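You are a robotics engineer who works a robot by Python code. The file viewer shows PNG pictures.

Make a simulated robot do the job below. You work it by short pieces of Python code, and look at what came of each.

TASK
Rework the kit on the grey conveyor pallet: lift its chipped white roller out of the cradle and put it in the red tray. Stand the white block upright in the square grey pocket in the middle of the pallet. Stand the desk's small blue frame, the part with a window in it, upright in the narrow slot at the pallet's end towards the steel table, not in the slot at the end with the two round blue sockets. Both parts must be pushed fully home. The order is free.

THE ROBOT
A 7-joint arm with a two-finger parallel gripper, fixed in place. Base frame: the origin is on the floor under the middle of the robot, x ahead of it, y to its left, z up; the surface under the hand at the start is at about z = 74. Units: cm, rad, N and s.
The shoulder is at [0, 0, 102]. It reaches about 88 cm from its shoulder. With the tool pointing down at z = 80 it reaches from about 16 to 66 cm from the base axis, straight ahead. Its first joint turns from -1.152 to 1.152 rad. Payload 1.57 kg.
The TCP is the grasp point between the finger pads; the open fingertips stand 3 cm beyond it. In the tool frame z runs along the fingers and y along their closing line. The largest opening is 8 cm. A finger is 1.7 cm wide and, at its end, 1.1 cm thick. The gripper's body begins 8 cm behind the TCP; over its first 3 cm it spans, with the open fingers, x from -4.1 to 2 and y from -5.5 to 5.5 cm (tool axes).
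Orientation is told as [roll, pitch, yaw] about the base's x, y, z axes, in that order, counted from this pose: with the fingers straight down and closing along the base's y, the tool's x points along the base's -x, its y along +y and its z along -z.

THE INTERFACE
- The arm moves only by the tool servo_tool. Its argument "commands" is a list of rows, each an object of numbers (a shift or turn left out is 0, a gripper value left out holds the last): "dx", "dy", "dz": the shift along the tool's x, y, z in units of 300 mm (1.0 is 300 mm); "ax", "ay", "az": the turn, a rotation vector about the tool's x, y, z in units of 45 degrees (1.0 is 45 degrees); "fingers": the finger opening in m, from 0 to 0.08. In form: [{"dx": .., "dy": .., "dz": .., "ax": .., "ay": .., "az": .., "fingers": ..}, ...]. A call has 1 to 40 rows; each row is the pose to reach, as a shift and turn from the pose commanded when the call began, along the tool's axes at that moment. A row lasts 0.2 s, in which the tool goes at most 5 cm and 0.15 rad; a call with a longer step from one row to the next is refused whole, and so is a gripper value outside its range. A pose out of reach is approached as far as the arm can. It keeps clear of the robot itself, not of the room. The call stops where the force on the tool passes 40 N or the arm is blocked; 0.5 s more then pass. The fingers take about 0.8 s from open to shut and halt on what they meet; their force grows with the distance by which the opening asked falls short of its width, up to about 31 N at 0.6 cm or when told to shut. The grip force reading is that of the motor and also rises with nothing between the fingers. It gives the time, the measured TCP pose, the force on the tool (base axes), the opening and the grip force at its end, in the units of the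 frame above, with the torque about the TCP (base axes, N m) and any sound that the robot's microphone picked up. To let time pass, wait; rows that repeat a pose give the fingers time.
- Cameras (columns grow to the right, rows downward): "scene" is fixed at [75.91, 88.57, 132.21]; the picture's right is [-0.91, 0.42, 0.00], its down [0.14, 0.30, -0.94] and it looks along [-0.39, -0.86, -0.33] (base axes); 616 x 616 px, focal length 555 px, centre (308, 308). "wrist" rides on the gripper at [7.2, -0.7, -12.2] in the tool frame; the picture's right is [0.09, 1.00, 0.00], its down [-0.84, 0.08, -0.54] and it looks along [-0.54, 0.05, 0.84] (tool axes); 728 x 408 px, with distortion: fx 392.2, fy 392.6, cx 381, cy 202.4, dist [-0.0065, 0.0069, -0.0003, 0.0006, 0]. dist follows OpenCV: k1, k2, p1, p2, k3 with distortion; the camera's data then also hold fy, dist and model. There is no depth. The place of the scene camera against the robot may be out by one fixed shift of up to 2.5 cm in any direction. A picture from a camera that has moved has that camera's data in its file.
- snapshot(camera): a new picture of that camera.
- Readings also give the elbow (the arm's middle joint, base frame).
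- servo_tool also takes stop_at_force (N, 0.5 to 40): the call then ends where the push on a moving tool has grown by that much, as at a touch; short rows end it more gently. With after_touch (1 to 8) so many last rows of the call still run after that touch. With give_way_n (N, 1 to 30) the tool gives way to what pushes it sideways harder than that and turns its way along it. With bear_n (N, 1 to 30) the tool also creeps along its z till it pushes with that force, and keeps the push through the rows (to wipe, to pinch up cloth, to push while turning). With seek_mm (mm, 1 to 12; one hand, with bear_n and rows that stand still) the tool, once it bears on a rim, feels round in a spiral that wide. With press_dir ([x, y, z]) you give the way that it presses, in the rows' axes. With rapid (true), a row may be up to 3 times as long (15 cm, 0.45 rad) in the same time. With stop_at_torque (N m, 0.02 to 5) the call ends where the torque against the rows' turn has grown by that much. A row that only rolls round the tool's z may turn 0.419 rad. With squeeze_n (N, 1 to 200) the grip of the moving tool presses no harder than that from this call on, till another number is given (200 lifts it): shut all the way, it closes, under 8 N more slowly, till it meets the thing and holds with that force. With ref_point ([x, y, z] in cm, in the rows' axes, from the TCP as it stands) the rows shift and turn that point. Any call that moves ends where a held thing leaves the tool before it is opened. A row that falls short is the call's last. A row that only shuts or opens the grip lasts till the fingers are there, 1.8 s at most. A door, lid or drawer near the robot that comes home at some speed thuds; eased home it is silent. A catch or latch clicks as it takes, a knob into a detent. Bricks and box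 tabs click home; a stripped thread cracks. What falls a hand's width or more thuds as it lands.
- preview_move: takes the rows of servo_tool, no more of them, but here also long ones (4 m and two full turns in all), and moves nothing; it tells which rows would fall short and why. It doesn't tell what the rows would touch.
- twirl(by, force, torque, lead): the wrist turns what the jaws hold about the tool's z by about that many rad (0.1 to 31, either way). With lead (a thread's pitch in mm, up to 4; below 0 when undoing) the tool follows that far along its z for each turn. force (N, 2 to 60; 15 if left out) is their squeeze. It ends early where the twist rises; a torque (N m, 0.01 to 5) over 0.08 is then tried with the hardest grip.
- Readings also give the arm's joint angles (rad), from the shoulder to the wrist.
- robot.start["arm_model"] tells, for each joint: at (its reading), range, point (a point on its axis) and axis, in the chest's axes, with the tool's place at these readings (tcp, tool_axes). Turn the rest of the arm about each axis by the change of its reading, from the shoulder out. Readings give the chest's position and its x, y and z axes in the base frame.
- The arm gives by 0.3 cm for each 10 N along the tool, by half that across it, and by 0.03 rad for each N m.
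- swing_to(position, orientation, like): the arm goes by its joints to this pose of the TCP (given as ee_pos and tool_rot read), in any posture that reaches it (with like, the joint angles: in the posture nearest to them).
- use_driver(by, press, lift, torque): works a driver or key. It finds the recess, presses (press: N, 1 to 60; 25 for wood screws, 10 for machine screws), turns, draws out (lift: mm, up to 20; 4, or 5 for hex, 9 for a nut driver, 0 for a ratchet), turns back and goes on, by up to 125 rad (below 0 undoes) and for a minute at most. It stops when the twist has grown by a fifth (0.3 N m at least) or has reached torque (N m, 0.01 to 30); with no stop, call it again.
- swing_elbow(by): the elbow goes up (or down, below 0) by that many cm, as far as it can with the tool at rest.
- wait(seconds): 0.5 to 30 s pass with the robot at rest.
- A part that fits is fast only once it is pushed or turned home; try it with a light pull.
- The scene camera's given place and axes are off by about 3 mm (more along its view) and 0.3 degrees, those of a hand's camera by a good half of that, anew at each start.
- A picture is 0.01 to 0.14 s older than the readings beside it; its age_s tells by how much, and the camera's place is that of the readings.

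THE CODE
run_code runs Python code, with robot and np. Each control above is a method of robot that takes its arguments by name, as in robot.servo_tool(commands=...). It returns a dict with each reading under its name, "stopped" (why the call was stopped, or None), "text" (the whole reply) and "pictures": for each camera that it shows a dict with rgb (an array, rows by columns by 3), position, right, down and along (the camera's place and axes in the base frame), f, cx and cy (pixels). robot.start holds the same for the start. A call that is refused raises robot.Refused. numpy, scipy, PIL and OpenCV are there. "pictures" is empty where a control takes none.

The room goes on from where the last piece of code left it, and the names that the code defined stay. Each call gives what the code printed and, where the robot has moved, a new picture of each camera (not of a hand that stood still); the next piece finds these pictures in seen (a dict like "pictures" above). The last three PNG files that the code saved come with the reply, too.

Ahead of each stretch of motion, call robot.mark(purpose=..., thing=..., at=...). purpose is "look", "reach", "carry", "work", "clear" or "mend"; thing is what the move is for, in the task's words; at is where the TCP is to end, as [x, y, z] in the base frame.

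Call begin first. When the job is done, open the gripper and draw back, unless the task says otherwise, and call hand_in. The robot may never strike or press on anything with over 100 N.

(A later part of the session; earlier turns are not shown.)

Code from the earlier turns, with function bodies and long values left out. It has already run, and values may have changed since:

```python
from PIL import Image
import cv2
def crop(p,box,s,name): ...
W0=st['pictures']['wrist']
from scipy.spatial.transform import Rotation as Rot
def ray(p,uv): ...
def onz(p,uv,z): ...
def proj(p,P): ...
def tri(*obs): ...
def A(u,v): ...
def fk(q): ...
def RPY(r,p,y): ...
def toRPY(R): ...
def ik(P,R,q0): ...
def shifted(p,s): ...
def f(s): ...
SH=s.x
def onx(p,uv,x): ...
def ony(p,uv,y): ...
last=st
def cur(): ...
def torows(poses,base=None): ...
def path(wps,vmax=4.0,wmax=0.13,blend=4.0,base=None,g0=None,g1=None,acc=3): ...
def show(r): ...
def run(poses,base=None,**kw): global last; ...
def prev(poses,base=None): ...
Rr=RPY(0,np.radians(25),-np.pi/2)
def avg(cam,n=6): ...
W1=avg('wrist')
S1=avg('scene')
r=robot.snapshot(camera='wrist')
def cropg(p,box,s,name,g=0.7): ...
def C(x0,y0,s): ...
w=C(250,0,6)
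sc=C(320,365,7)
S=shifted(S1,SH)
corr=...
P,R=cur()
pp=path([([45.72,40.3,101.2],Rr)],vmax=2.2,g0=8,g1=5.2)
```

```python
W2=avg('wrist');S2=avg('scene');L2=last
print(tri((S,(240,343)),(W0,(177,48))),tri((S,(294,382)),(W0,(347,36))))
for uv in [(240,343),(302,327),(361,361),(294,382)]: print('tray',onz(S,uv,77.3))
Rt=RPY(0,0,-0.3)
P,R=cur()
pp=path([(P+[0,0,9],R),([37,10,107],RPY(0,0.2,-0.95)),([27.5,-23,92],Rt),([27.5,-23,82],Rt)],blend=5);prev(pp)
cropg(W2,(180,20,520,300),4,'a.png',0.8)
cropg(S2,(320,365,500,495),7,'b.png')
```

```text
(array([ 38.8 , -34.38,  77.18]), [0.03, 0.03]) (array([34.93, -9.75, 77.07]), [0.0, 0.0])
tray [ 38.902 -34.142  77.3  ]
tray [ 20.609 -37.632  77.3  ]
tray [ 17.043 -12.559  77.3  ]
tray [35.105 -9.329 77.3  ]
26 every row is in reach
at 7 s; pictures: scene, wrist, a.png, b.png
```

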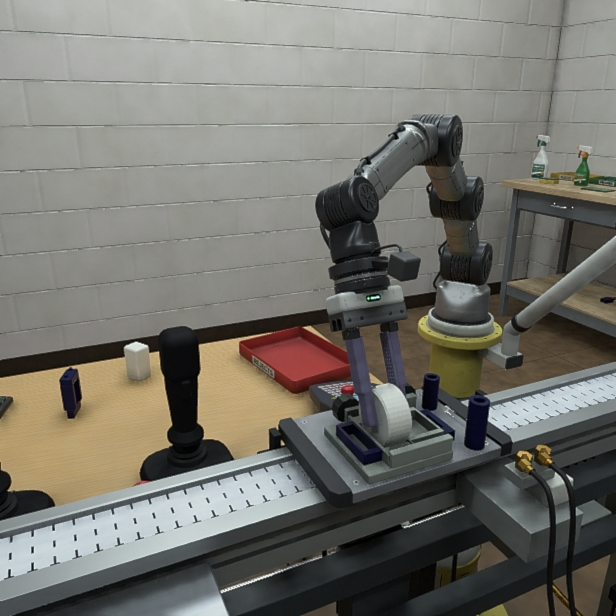

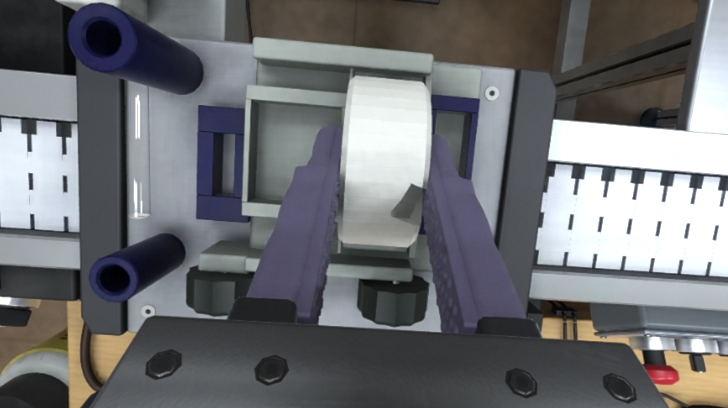

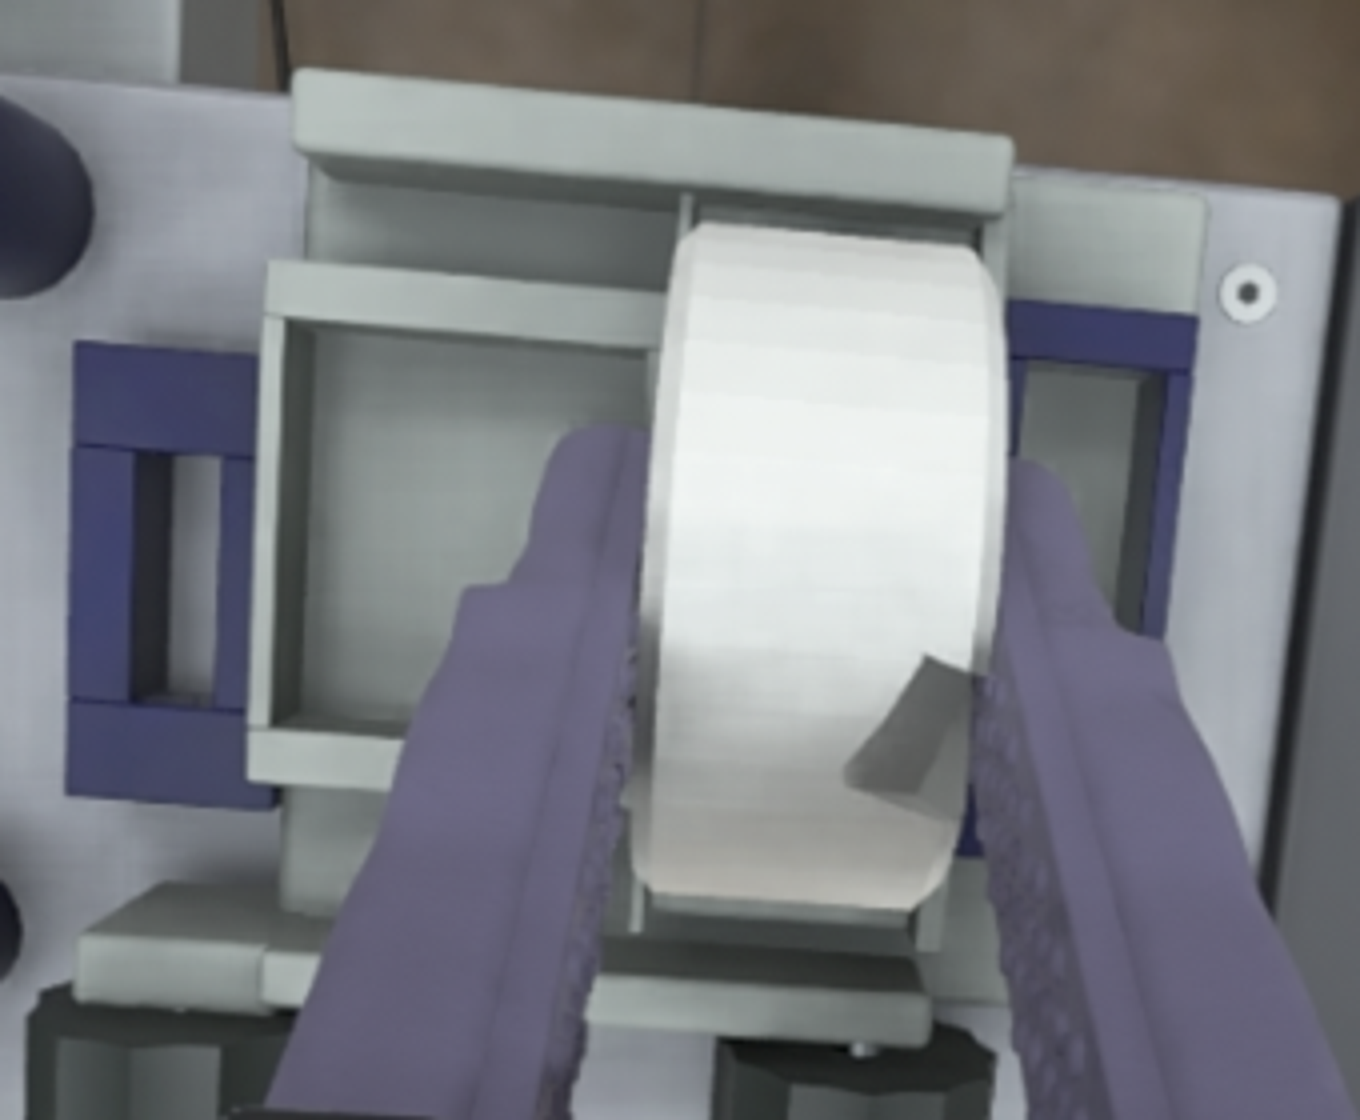

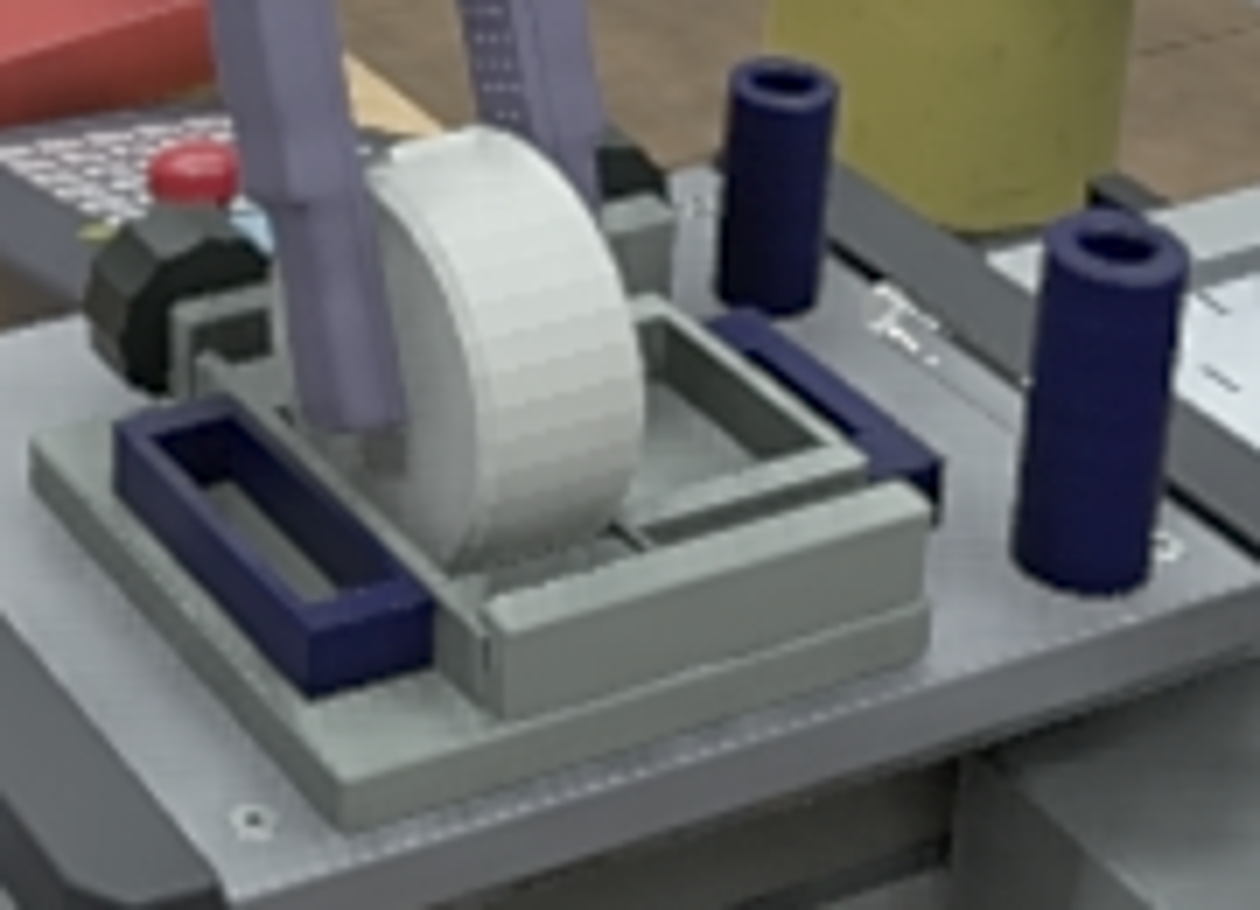

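```python
robot.mark(purpose="carry",thing="chipped white roller to the red tray",at=[27.5,-23,80.2])
pp=path([(P+[0,0,10],R),([37,10,107],RPY(0,0.2,-0.95)),([27.5,-23,92],Rt),([27.5,-23,81.6],Rt)],blend=5,acc=4)
run(pp)
```

```text
t: 12.4
ee_pos: [27.71, -22.96, 81.68]
tool_rot: [-0.002, -0.003, -0.298]
force: [0.1, 0.2, -2.0]
torque: [0.0, 0.0, 0.02]
finger_gap: 3.0
grasp_force: 31.0
joint angles: [0.695, 0.281, 0.614, 1.824, -0.002, 0.417, -0.394]
elbow: [16.65, -13.94, 129.24]
joints allow a turn about the tool's z of: [3.316, -2.618]
at 12 s; pictures: scene, wrist
```

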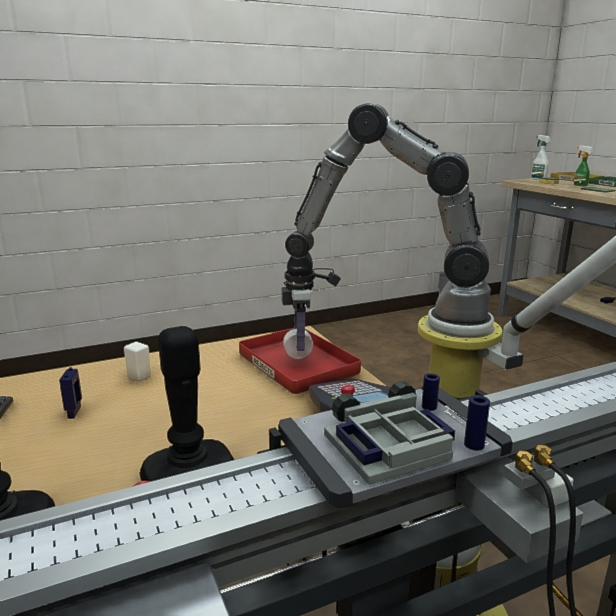

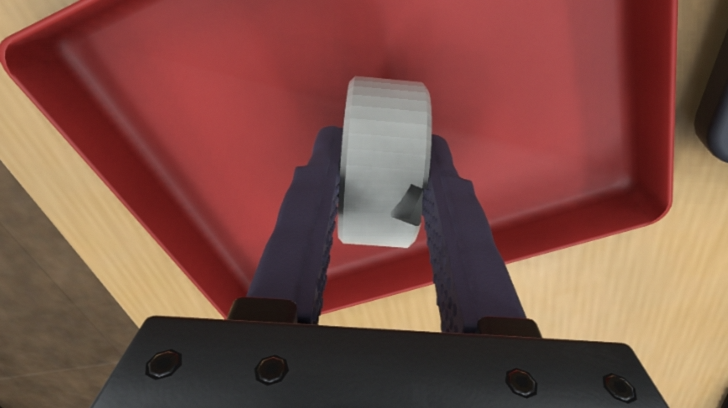

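```python
S3=avg('scene',8);L3=last
P,R=cur()
run([(P+[0,0,-d],R,None) for d in np.r_[0.4,0.8,np.arange(1.0,2.5,0.2)]],stop_at_force=2.5)
cropg(S3,(320,365,500,495),7,'b.png')
```

```text
t: 14.4
ee_pos: [27.56, -23.18, 80.12]
tool_rot: [-0.002, -0.003, -0.298]
force: [0.2, -0.6, 0.6]
torque: [0.02, 0.03, 0.0]
finger_gap: 3.0
grasp_force: 31.1
joint angles: [0.7, 0.312, 0.635, 1.81, 0.0, 0.38, -0.401]
elbow: [17.14, -14.25, 127.77]
joints allow a turn about the tool's z of: [3.316, -2.618]
 
stopped in row 8: the force on the tool changed by as much as was asked; the commanded pose now lies on the row's line, as far along as the tool got
at 14 s; pictures: scene, wrist, b.png
```

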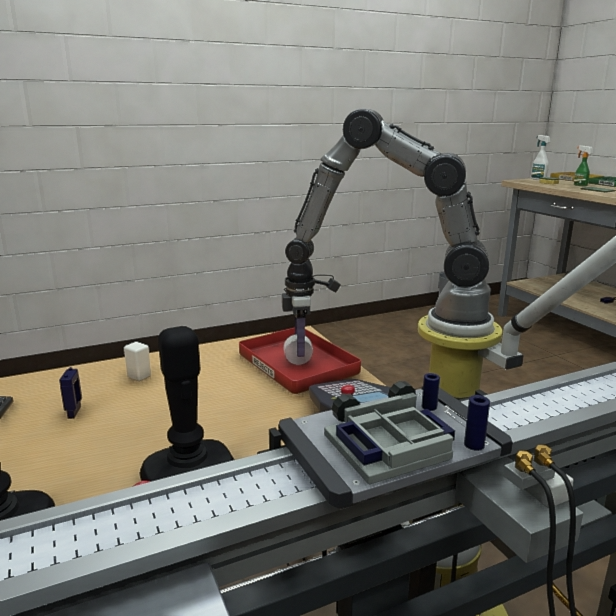

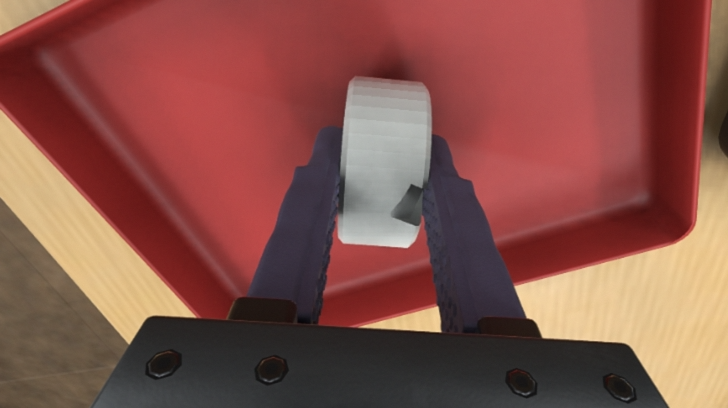

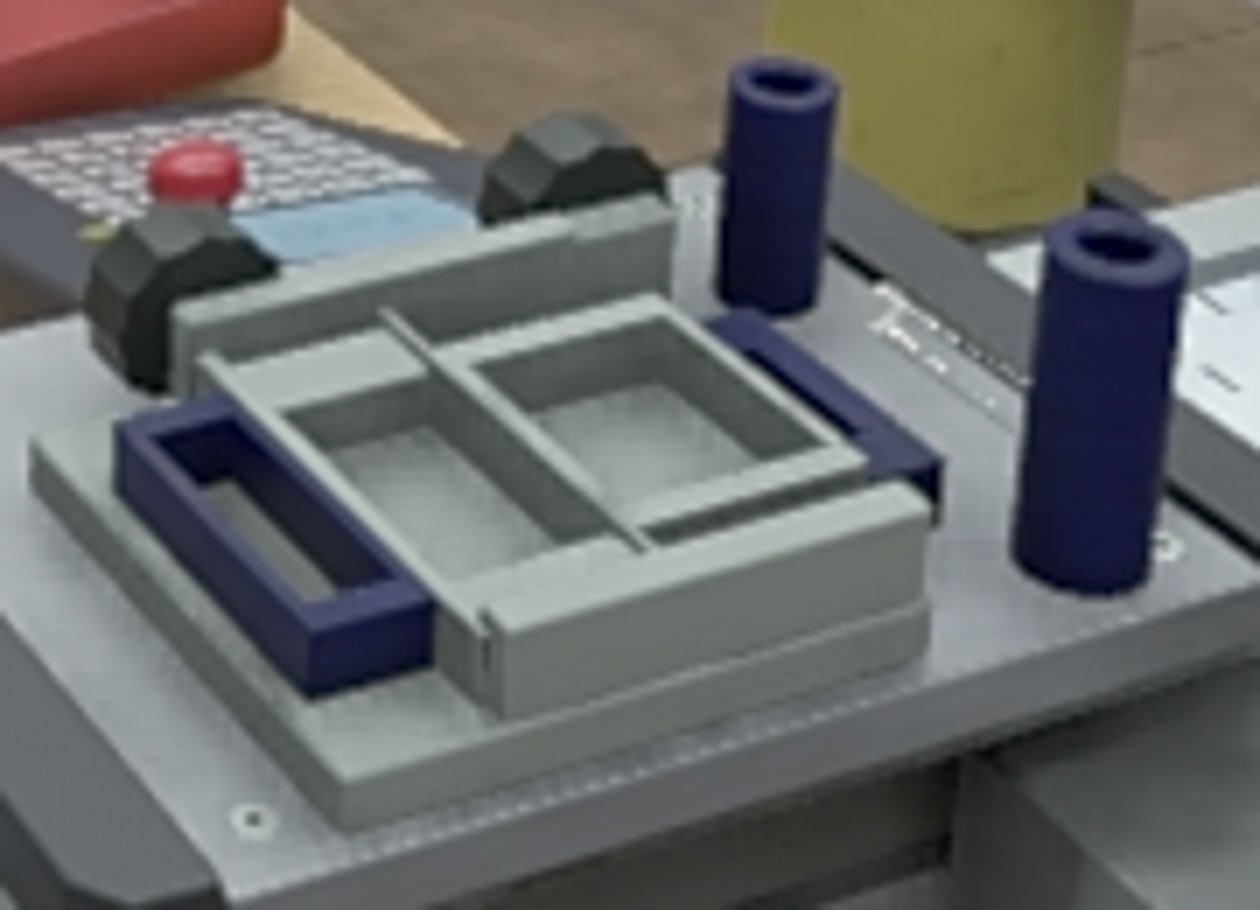

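```python
S=shifted(S3,SH)
cropg(S3,(50,360,95,425),14,'a.png',0.6)
cropg(S3,(112,332,162,390),14,'b.png',1.3)
w=C(240,225,10)
for uv in [(200,522),(438,598),(468,525),(235,450)]: print('top',onz(W0,w(*uv),82.4))
for uv in [(320,180),(548,258)]: print('bot',onz(W0,w(*uv),74))
b=C(30,310,5)
for uv in [(487,335),(545,353),(604,330)]: print('blk bot',onz(S,b(*uv),74))
for uv in [(470,187),(527,210),(595,182),(532,156)]: print('blk top',onz(S,b(*uv),81))
```

```text
top [ 78.17 -24.08  82.4 ]
top [ 79.753 -19.657  82.4  ]
top [ 77.777 -19.004  82.4  ]
top [ 76.258 -23.284  82.4  ]
bot [ 76.573 -23.673  74.   ]
bot [ 78.228 -19.053  74.   ]
blk bot [ 66.171 -33.73   74.   ]
blk bot [ 64.044 -30.765  74.   ]
blk bot [ 61.225 -32.02   74.   ]
blk top [ 66.067 -34.572  81.   ]
blk top [ 64.112 -30.866  81.   ]
blk top [ 60.844 -32.799  81.   ]
blk top [ 62.978 -37.119  81.   ]
at 14 s; pictures: a.png, b.png
```

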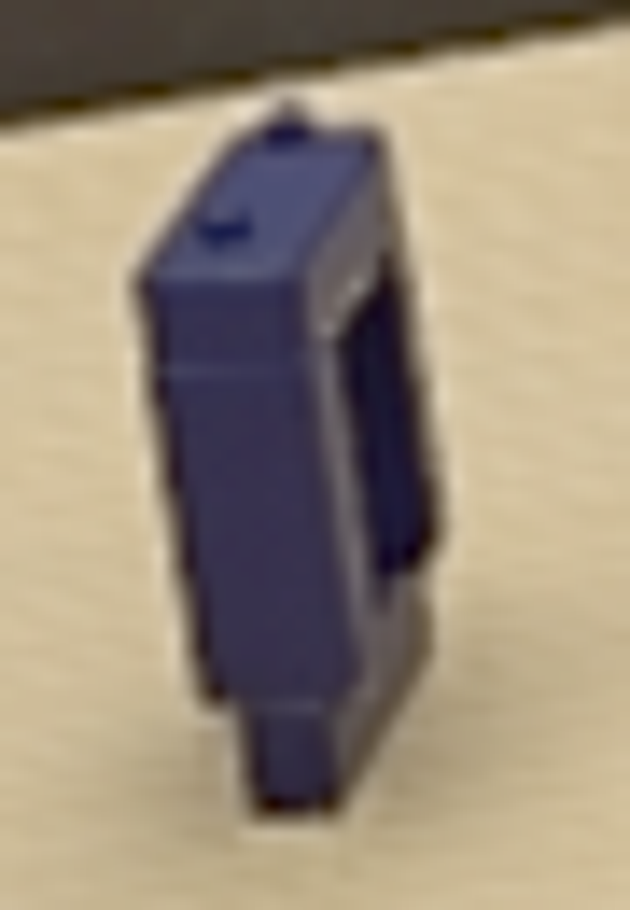

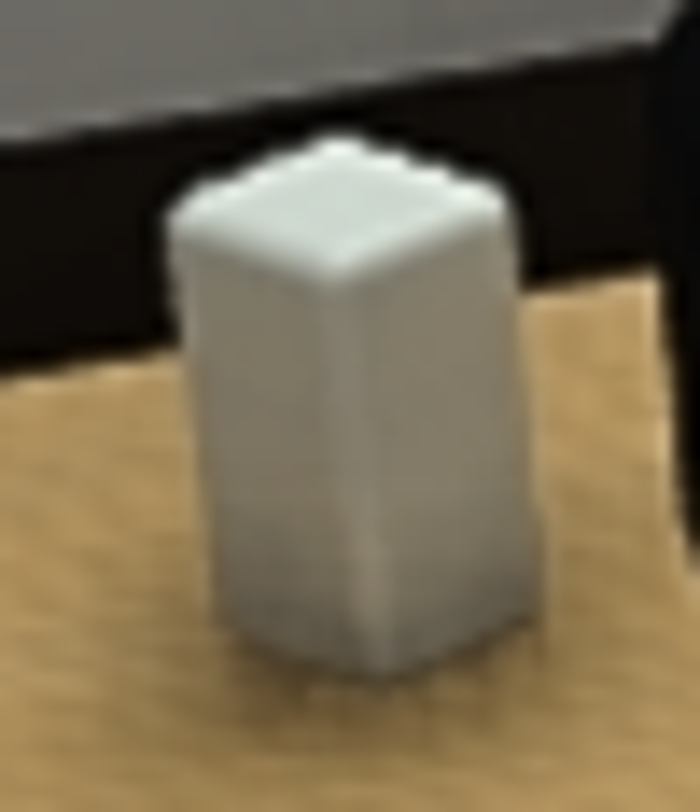

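```python
def sim(poses,q=None,every=2):
    q=np.array(last['joint angles']) if q is None else q
    for i,(P,R,g) in enumerate(poses):
        q,e=ik(P,R,q)
        if i%every==0 or i==len(poses)-1: print(P.round(1),q.round(2),round(e,2))
    return q
yf=-0.343;nf=np.array([np.cos(yf),np.sin(yf),0]);F=np.array([78.0,-21.5,74])
Rf=RPY(0,-np.radians(45),yf)
Gf=F+[0,0,5.8]-0.7*Rf[:,2];print(Gf)
P,R=cur()
pre=Gf-5*nf+[0,0,6.7]
pp=path([(P+[0,0,11],R),([52,-21,92],RPY(0,-0.26,-0.33)),(pre,RPY(0,-np.radians(38),yf))],blend=5)
q=sim(pp)
q=sim(path([(Gf,Rf)],base=pp[-1][:2]),q)
Rs=RPY(0,-np.radians(45),0)
q=sim(path([(Gf+[-1,0.4,12],Rf),([68,-12,113],RPY(0,-np.radians(45),-0.3)),([48.4,41.2,112],Rs),([48.4,41.2,101.4],Rs)],base=(Gf,Rf)),q)
```

```text
[ 77.534 -21.334  80.295]
[ 27.6 -23.2  81.1] [ 0.7   0.29  0.62  1.82 -0.    0.41 -0.4 ] 0.0
[ 27.6 -23.2  85.8] [ 0.7   0.21  0.56  1.84 -0.    0.53 -0.4 ] 0.0
[ 30.2 -22.9  90.9] [ 0.65  0.16  0.48  1.8   0.01  0.67 -0.36] 0.0
[ 37.4 -22.3  91.5] [ 0.55  0.26  0.44  1.67  0.04  0.67 -0.27] 0.0
[ 45.  -21.6  91.7] [ 0.46  0.39  0.39  1.5   0.04  0.68 -0.17] 0.0
[ 52.5 -21.   91.6] [ 0.39  0.53  0.34  1.33  0.02  0.66 -0.07] 0.0
[ 59.9 -20.5  90.1] [ 0.33  0.68  0.31  1.17 -0.01  0.57  0.01] 0.0
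[ 67.3 -20.   88.3] [ 0.28  0.87  0.26  0.97 -0.07  0.49  0.11] 0.0
[ 71.9 -19.7  87.2] [ 0.25  1.02  0.21  0.81 -0.12  0.47  0.18] 0.0
[ 72.8 -19.7  87. ] [ 0.25  1.05  0.19  0.77 -0.13  0.47  0.19] 0.0
[ 73.3 -19.8  86.3] [ 0.25  1.08  0.19  0.75 -0.14  0.45  0.2 ] 0.0
[ 76.  -20.8  82.5] [ 0.25  1.25  0.15  0.6  -0.16  0.4   0.22] 0.0
[ 77.5 -21.3  80.3] [ 0.25  1.39  0.08  0.48 -0.16  0.41  0.22] 0.0
[ 77.5 -21.3  81.3] [ 0.25  1.36  0.09  0.5  -0.17  0.41  0.22] 0.0
[ 77.  -21.1  86.2] [ 0.25  1.24  0.11  0.58 -0.16  0.43  0.21] 0.0
[ 75.8 -20.1  93.9] [ 0.24  1.06  0.12  0.7  -0.15  0.49  0.2 ] 0.0
[ 73.1 -17.3 100.7] [ 0.21  0.84  0.15  0.86 -0.17  0.51  0.23] 0.0
[ 70.2 -14.3 107.6] [ 0.17  0.68  0.14  0.96 -0.18  0.58  0.25] 0.0
[ 67.4 -10.3 112.7] [ 0.11  0.55  0.13  1.05 -0.21  0.64  0.3 ] 0.0
[ 64.7  -3.  112.8] [-0.02  0.42  0.19  1.19 -0.34  0.6   0.47] 0.0
[ 61.9   4.5 112.7] [-0.16  0.34  0.24  1.27 -0.47  0.6   0.67] 0.0
[ 59.2  11.9 112.5] [-0.32  0.29  0.27  1.31 -0.59  0.64  0.85] 0.0
[ 56.4  19.4 112.4] [-0.48  0.28  0.28  1.3  -0.67  0.7   1.  ] 0.0
[ 53.7  26.9 112.3] [-0.64  0.32  0.28  1.25 -0.72  0.78  1.1 ] 0.0
[ 50.9  34.3 112.1] [-0.78  0.4   0.25  1.16 -0.73  0.88  1.17] 0.0
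[ 48.6  40.5 110.7] [-0.89  0.5   0.23  1.06 -0.75  0.94  1.22] 0.0
[ 48.4  41.2 104.4] [-0.9   0.51  0.32  1.12 -0.85  0.83  1.38] 0.0
[ 48.4  41.2 101.4] [-0.9   0.52  0.37  1.14 -0.9   0.78  1.46] 0.0
at 14 s; pictures: none, as the robot has not moved
```

```python
robot.mark(purpose="clear",thing="chipped white roller",at=list(map(float,P)))
run([(P,R,6.5)])
robot.mark(purpose="reach",thing="small blue frame",at=list(map(float,Gf)))
P,R=cur()
run(path([(P+[0,0,12],R),([52,-21,92],RPY(0,-0.26,-0.33)),(pre,RPY(0,-np.radians(38),yf))],blend=5,g1=7.5))
```

```text
t: 15.2
ee_pos: [27.5, -23.19, 80.08]
tool_rot: [-0.002, -0.003, -0.298]
force: [0.8, -0.4, 0.5]
mean force: [-0.12, -0.2, 0.25]
torque: [-0.01, -0.02, 0.01]
finger_gap: 6.5
grasp_force: 0.1
joint angles: [0.7, 0.311, 0.637, 1.813, 0.0, 0.377, -0.401]
elbow: [17.34, -14.65, 127.88]
joints allow a turn about the tool's z of: [3.316, -2.618]
 
t: 19.2
ee_pos: [72.84, -19.69, 86.92]
tool_rot: [0.001, -0.663, -0.346]
force: [-0.1, 0.5, 0.0]
torque: [0.03, -0.03, -0.06]
finger_gap: 7.45
grasp_force: 0.2
joint angles: [0.248, 1.045, 0.213, 0.754, -0.131, 0.471, 0.194]
elbow: [33.56, -8.04, 114.04]
joints allow a turn about the tool's z of: [2.793, -3.142]
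at 19 s; pictures: scene, wrist
```

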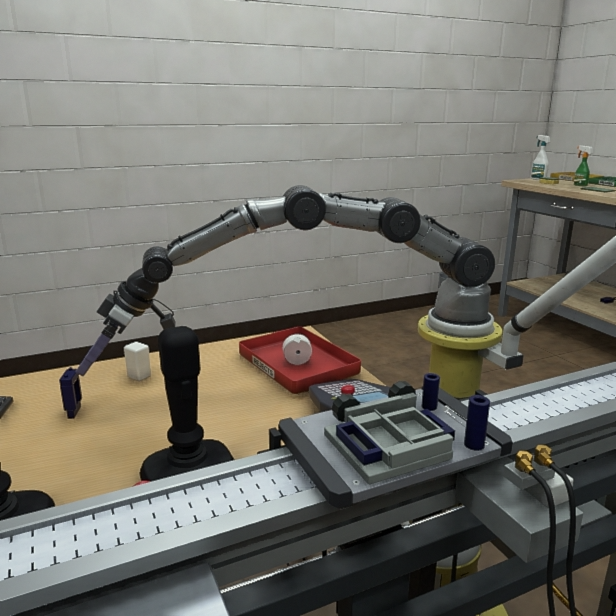

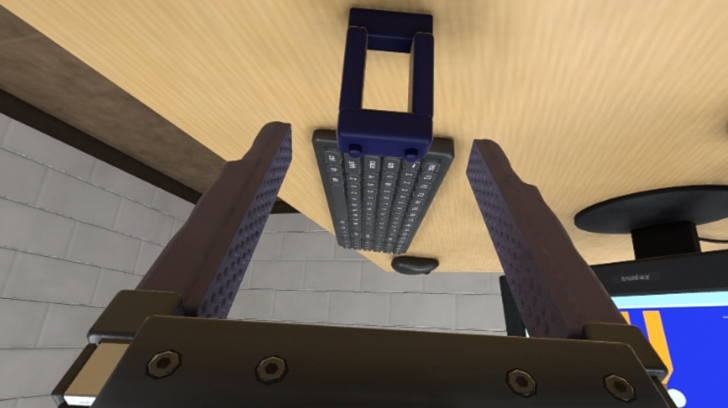

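```python
W4=avg('wrist');S4=avg('scene');L4=last
cropg(W4,(315,0,460,175),6,'a.png',0.55)
def boxpts(c,R,sx,sy,z0,z1):
    return np.array([c+R@np.array([i*sx/2,j*sy/2,z]) for z in (z0,z1) for i,j in [(-1,-1),(1,-1),(1,1),(-1,1)]])
E=[(0,1),(1,2),(2,3),(3,0),(4,5),(5,6),(6,7),(7,4),(0,4),(1,5),(2,6),(3,7)]
def Rz(a): return Rot.from_euler('z',a).as_matrix()
def over(p,box,s,name,boxes,g=0.7):
    a=(255*(p['rgb']/255.)**g).astype(np.uint8)
    im=Image.fromarray(a).crop(box);im=np.array(im.resize((im.width*s,im.height*s),Image.BICUBIC))
    cols=[(255,0,0),(0,255,0),(255,255,0),(0,255,255),(255,0,255)]
    for k,B in enumerate(boxes):
        uv=(proj(p,B)+.5-np.array(box[:2]))*s-.5
        for i,j in (E if len(B)==8 else E[:4]):
            cv2.line(im,tuple(int(x) for x in (uv[i]*16).round()),tuple(int(x) for x in (uv[j]*16).round()),cols[k%5],1,cv2.LINE_AA,4)
    Image.fromarray(im).save(name)
bx=[boxpts(F,Rz(yf),1.3,5,0,1.7),boxpts(F,Rz(yf),2.1,5,1.7,8.4)]
over(W4,(315,0,460,175),6,'b.png',bx,0.55)
over(shifted(S3,SH),(50,360,95,425),14,'c.png',bx,0.55)
```

```text
at 19 s; pictures: a.png, b.png, c.png
```

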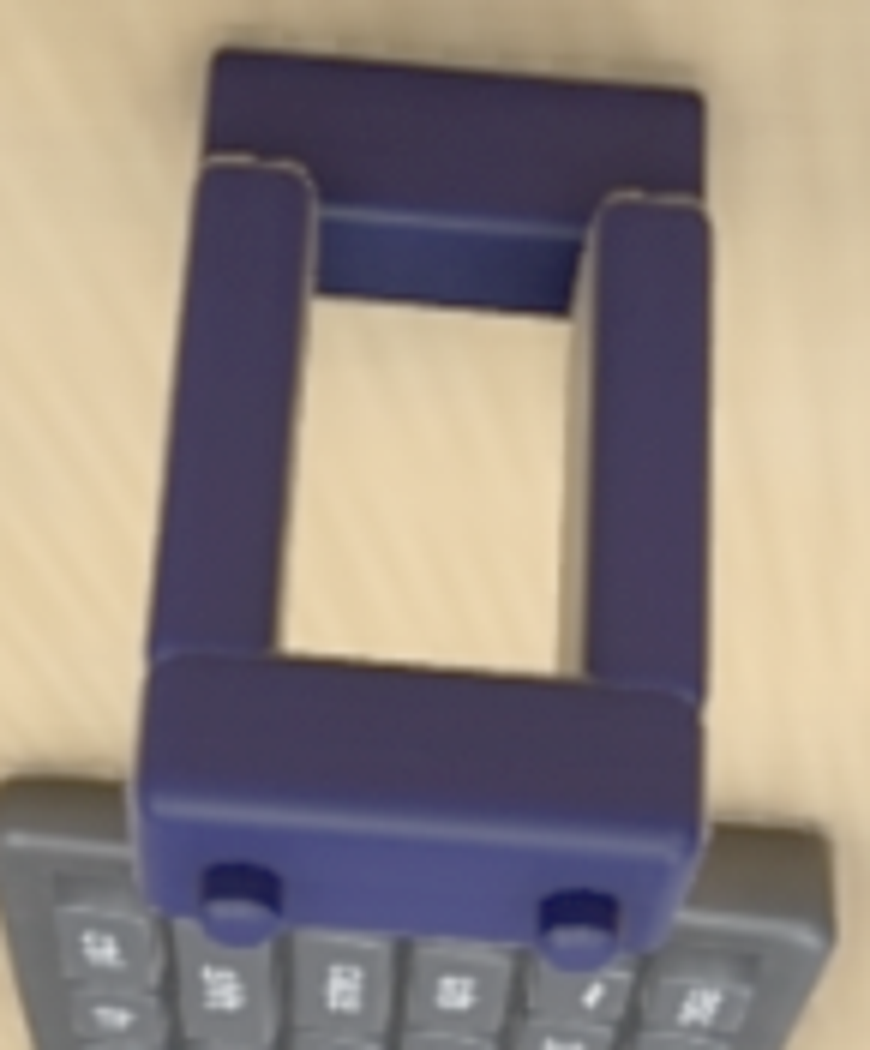

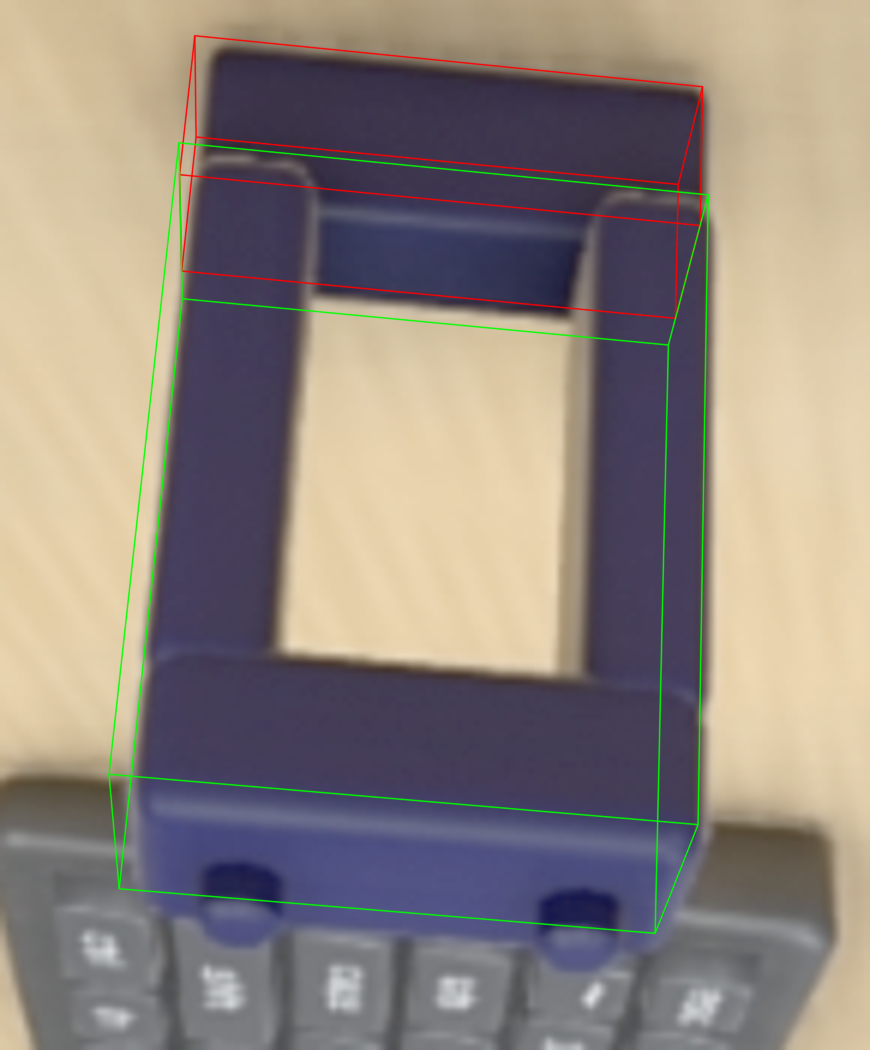

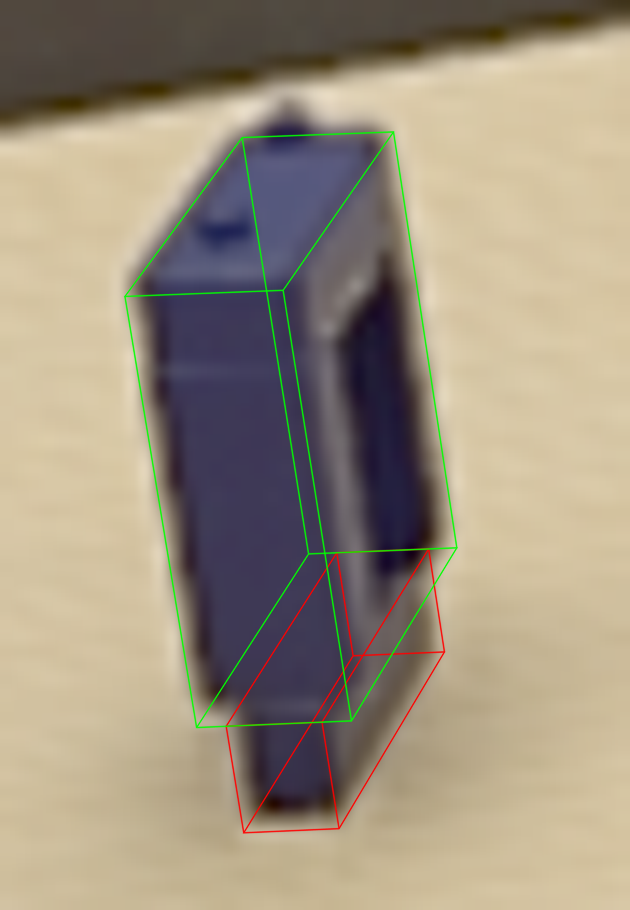

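```python
from scipy.ndimage import map_coordinates
def edge(p,a,b,n=15,hw=2.5,ch=None):
    im=p['rgb'].astype(float);im=im.mean(2) if ch is None else im@np.array(ch,float)
    a,b=np.array(a,float),np.array(b,float);t=(b-a)/np.linalg.norm(b-a);nn=np.array([-t[1],t[0]])
    ss=np.arange(-hw,hw+.01,0.1);out=[]
    for u in np.linspace(0,1,n):
        c=a+(b-a)*u;q=c+ss[:,None]*nn
        v=map_coordinates(im,[q[:,1],q[:,0]],order=3,mode='nearest');g=np.gradient(v)
        g=g*np.sign(g[np.argmax(abs(g))]);wt=np.clip(g-0.5*g.max(),0,None)
        out.append(c+nn*(wt@ss)/wt.sum())
    return np.array(out)
def lineang(p,pts,z):
    X=np.array([onz(p,x,z) for x in pts])[:,:2];m=X.mean(0);d=np.linalg.svd(X-m)[2][0]
    return m,(np.arctan2(d[1],d[0])+np.pi/4)%(np.pi/2)-np.pi/4
w=C(315,0,6)
print(lineang(W4,edge(W4,w(240,48),w(680,88)),74.05))
print(lineang(W4,edge(W4,w(335,296),w(555,317)),76.2))
print(lineang(W4,edge(W4,w(300,657),w(540,677)),81))
l=edge(W4,w(210,70),w(203,140),5).mean(0);r_=edge(W4,w(705,110),w(704,180),5).mean(0)
a_,b_=onz(W4,l,74.75),onz(W4,r_,74.75);print(a_,b_,np.linalg.norm(a_-b_),(a_+b_)/2+0.6*nf)
s=C(50,360,14);S=shifted(S3,SH)
print(tri((W4,w(241,920)),(S,s(288,110))),tri((W4,w(577,947)),(S,s(222,203))))
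print(onz(W4,w(241,920),82.9),onz(W4,w(577,947),82.9))
```

```text
(array([ 77.428, -21.185]), np.float64(-0.3326264753283352))
(array([ 78.293, -21.455]), np.float64(-0.33785493817945644))
(array([ 77.129, -21.124]), np.float64(-0.3402257917490674))
[ 76.681 -23.524  74.75 ] [ 78.215 -18.869  74.75 ] 4.901185312136128 [ 78.013 -21.398  74.75 ]
(array([ 77.47, -22.73,  83.25]), [0.07, 0.07]) (array([ 78.44, -19.96,  83.25]), [0.07, 0.07])
[ 77.996 -22.92   82.9  ] [ 79.001 -20.059  82.9  ]
at 19 s; pictures: none, as the robot has not moved
```

```python
yf=-0.337;nf=np.array([np.cos(yf),np.sin(yf),0]);F=np.array([78.0,-21.39,74])
Rf=RPY(0,-np.radians(45),yf)
Gf=F+[0,0,5.8]-0.7*Rf[:,2];print(Gf)
pp=path([(Gf,Rf)],vmax=1.8,g0=7.45,g1=6.4)
print(robot.preview_move(commands=torows(pp))['text'])
run(pp)
W5=avg('wrist');S5=avg('scene');L5=last
bx=[boxpts(F,Rz(yf),1.2,4.9,0,1.7),boxpts(F,Rz(yf),2.0,4.9,1.7,8.6)]
over(W5,(270,0,500,290),4,'b.png',bx,0.55)
over(shifted(S5,SH),(40,340,125,425),10,'c.png',bx,0.55)
```

```text
[ 77.533 -21.226  80.295]
every row is in reach
t: 21.3
ee_pos: [77.66, -21.21, 80.31]
tool_rot: [-0.004, -0.78, -0.332]
force: [-1.2, -0.1, 0.1]
torque: [0.02, -0.01, 0.05]
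finger_gap: 6.43
grasp_force: 0.2
joint angles: [0.25, 1.391, 0.098, 0.459, -0.154, 0.421, 0.199]
elbow: [35.77, -9.08, 103.97]
joints allow a turn about the tool's z of: [2.793, -3.142]
at 21 s; pictures: scene, wrist, b.png, c.png
```

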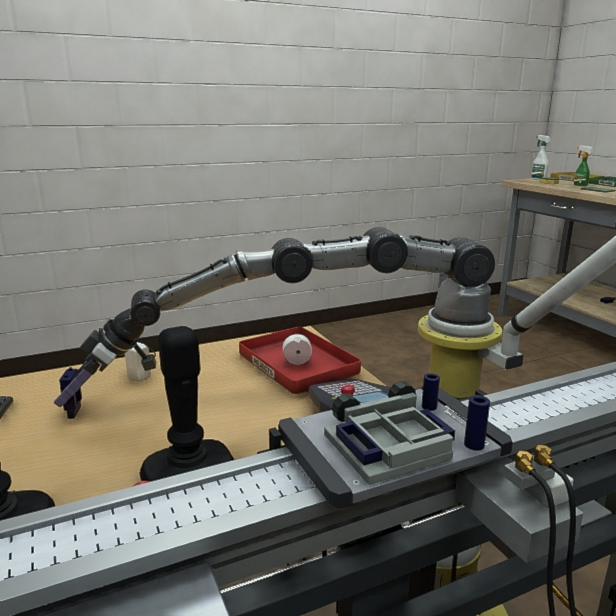

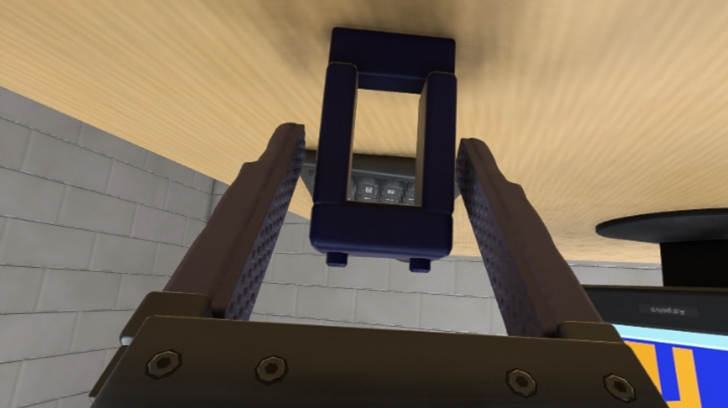

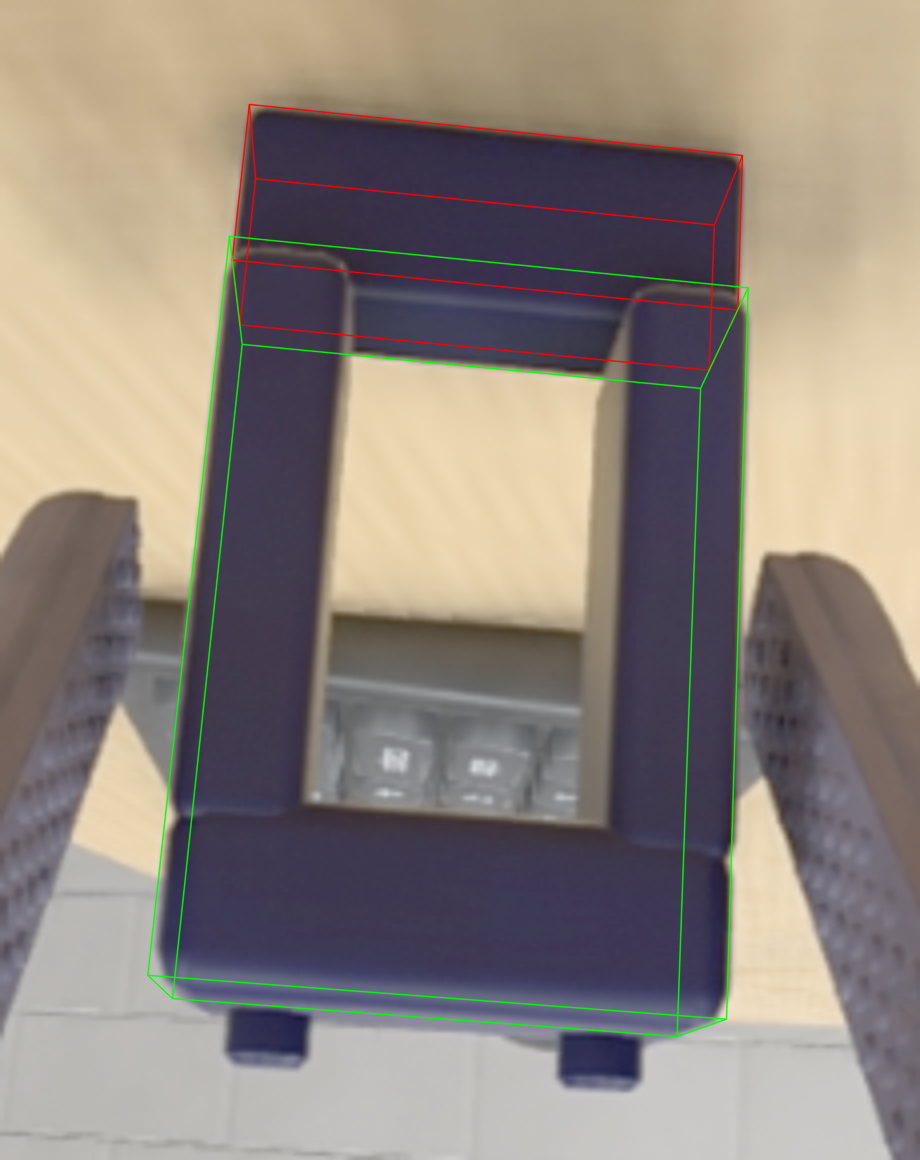

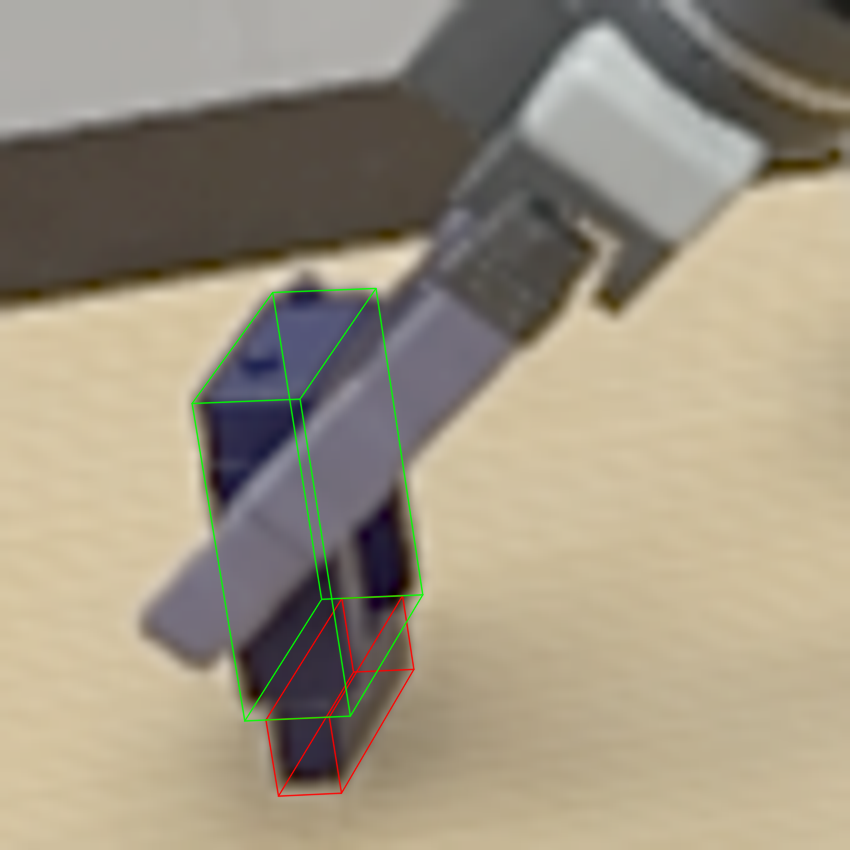

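```python
P,R=cur()
run([(P,R,0.0)])
W6=avg('wrist');S6=avg('scene');L6=last
over(W6,(270,0,500,290),4,'b.png',bx,0.55)
over(shifted(S6,SH),(40,340,125,425),10,'c.png',bx,0.55)
```

```text
t: 22.3
ee_pos: [77.67, -21.19, 80.32]
tool_rot: [-0.004, -0.78, -0.332]
force: [-0.2, 0.2, -0.1]
mean force: [-0.12, -0.04, 0.21]
torque: [-0.02, 0.01, -0.01]
finger_gap: 4.97
grasp_force: 30.7
joint angles: [0.25, 1.391, 0.098, 0.459, -0.155, 0.421, 0.199]
elbow: [35.77, -9.08, 103.97]
joints allow a turn about the tool's z of: [2.793, -3.142]
at 22 s; pictures: scene, wrist, b.png, c.png
```

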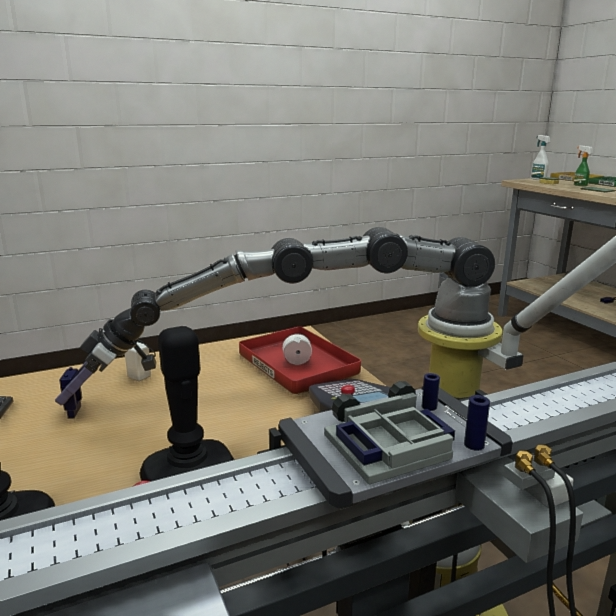

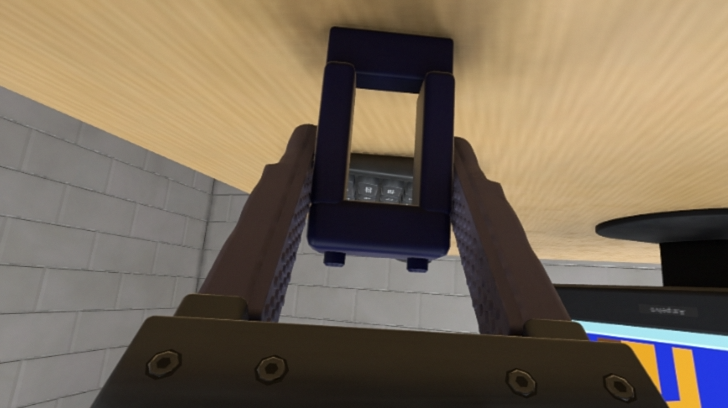

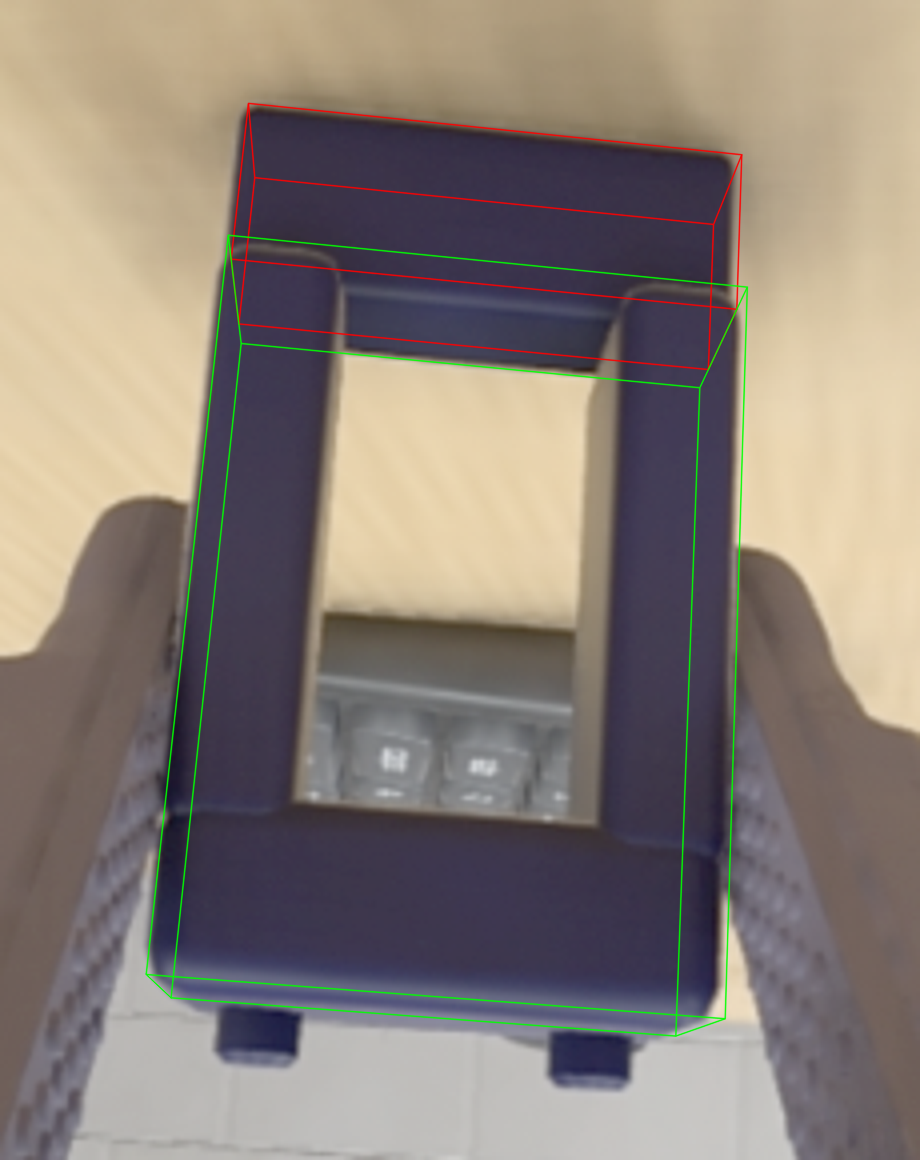

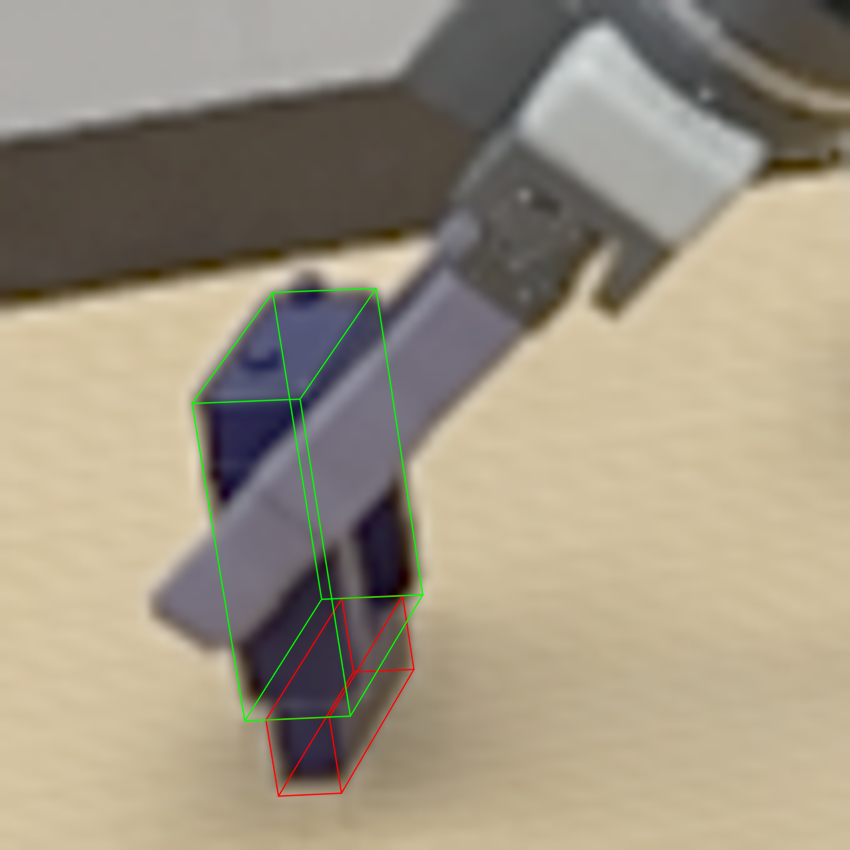

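```python
P,R=cur()
Ft=R.T@(F-P);Ft[1]=0;print(Ft)
Rs=RPY(0,-0.78,0.0);FR=Rs.T   # frame axes in tool axes
slot=np.array([48.86,41.23,96.9])
Ph=slot+[0,0,1.0]-Rs@Ft;print(Ph)
robot.mark(purpose="carry",thing="small blue frame to the narrow slot",at=list(map(float,Ph-[0,0,2.5])))
pp=path([(P+[-0.6,0.2,11],R),([65,-15,113],RPY(0,-0.72,-0.33)),([Ph[0],Ph[1],113],Rs),(Ph,Rs)],blend=7,acc=4)
prev(pp);sim(pp,every=3)
```

```text
[4.177 0.    4.759]
[ 48.483  41.23  104.22 ]
30 every row is in reach
[ 77.6 -21.2  81.1] [ 0.25  1.38  0.09  0.46 -0.15  0.43  0.19] 0.0
[ 77.1 -21.   88.3] [ 0.25  1.21  0.11  0.56 -0.13  0.48  0.18] 0.0
[ 72.8 -18.9  98.9] [ 0.23  0.87  0.17  0.83 -0.14  0.52  0.19] 0.0
[ 67.2 -15.9 108.9] [ 0.21  0.6   0.17  1.01 -0.14  0.64  0.2 ] 0.0
[ 62.9  -7.9 113. ] [ 0.08  0.4   0.2   1.18 -0.23  0.66  0.34] 0.0
[ 59.5   3.6 113. ] [-0.15  0.27  0.26  1.31 -0.42  0.64  0.63] 0.0
[ 56.1  15.1 113. ] [-0.4   0.23  0.29  1.33 -0.59  0.7   0.89] 0.0
[ 52.8  26.6 113. ] [-0.64  0.3   0.28  1.25 -0.68  0.82  1.08] 0.0
[ 49.4  38.1 112.9] [-0.85  0.46  0.23  1.06 -0.71  0.96  1.16] 0.0
[ 48.5  41.2 106.6] [-0.9   0.51  0.3   1.09 -0.8   0.87  1.31] 0.0
[ 48.5  41.2 104.2] [-0.9   0.51  0.34  1.11 -0.84  0.83  1.37] 0.0
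at 22 s; pictures: scene, wrist
```

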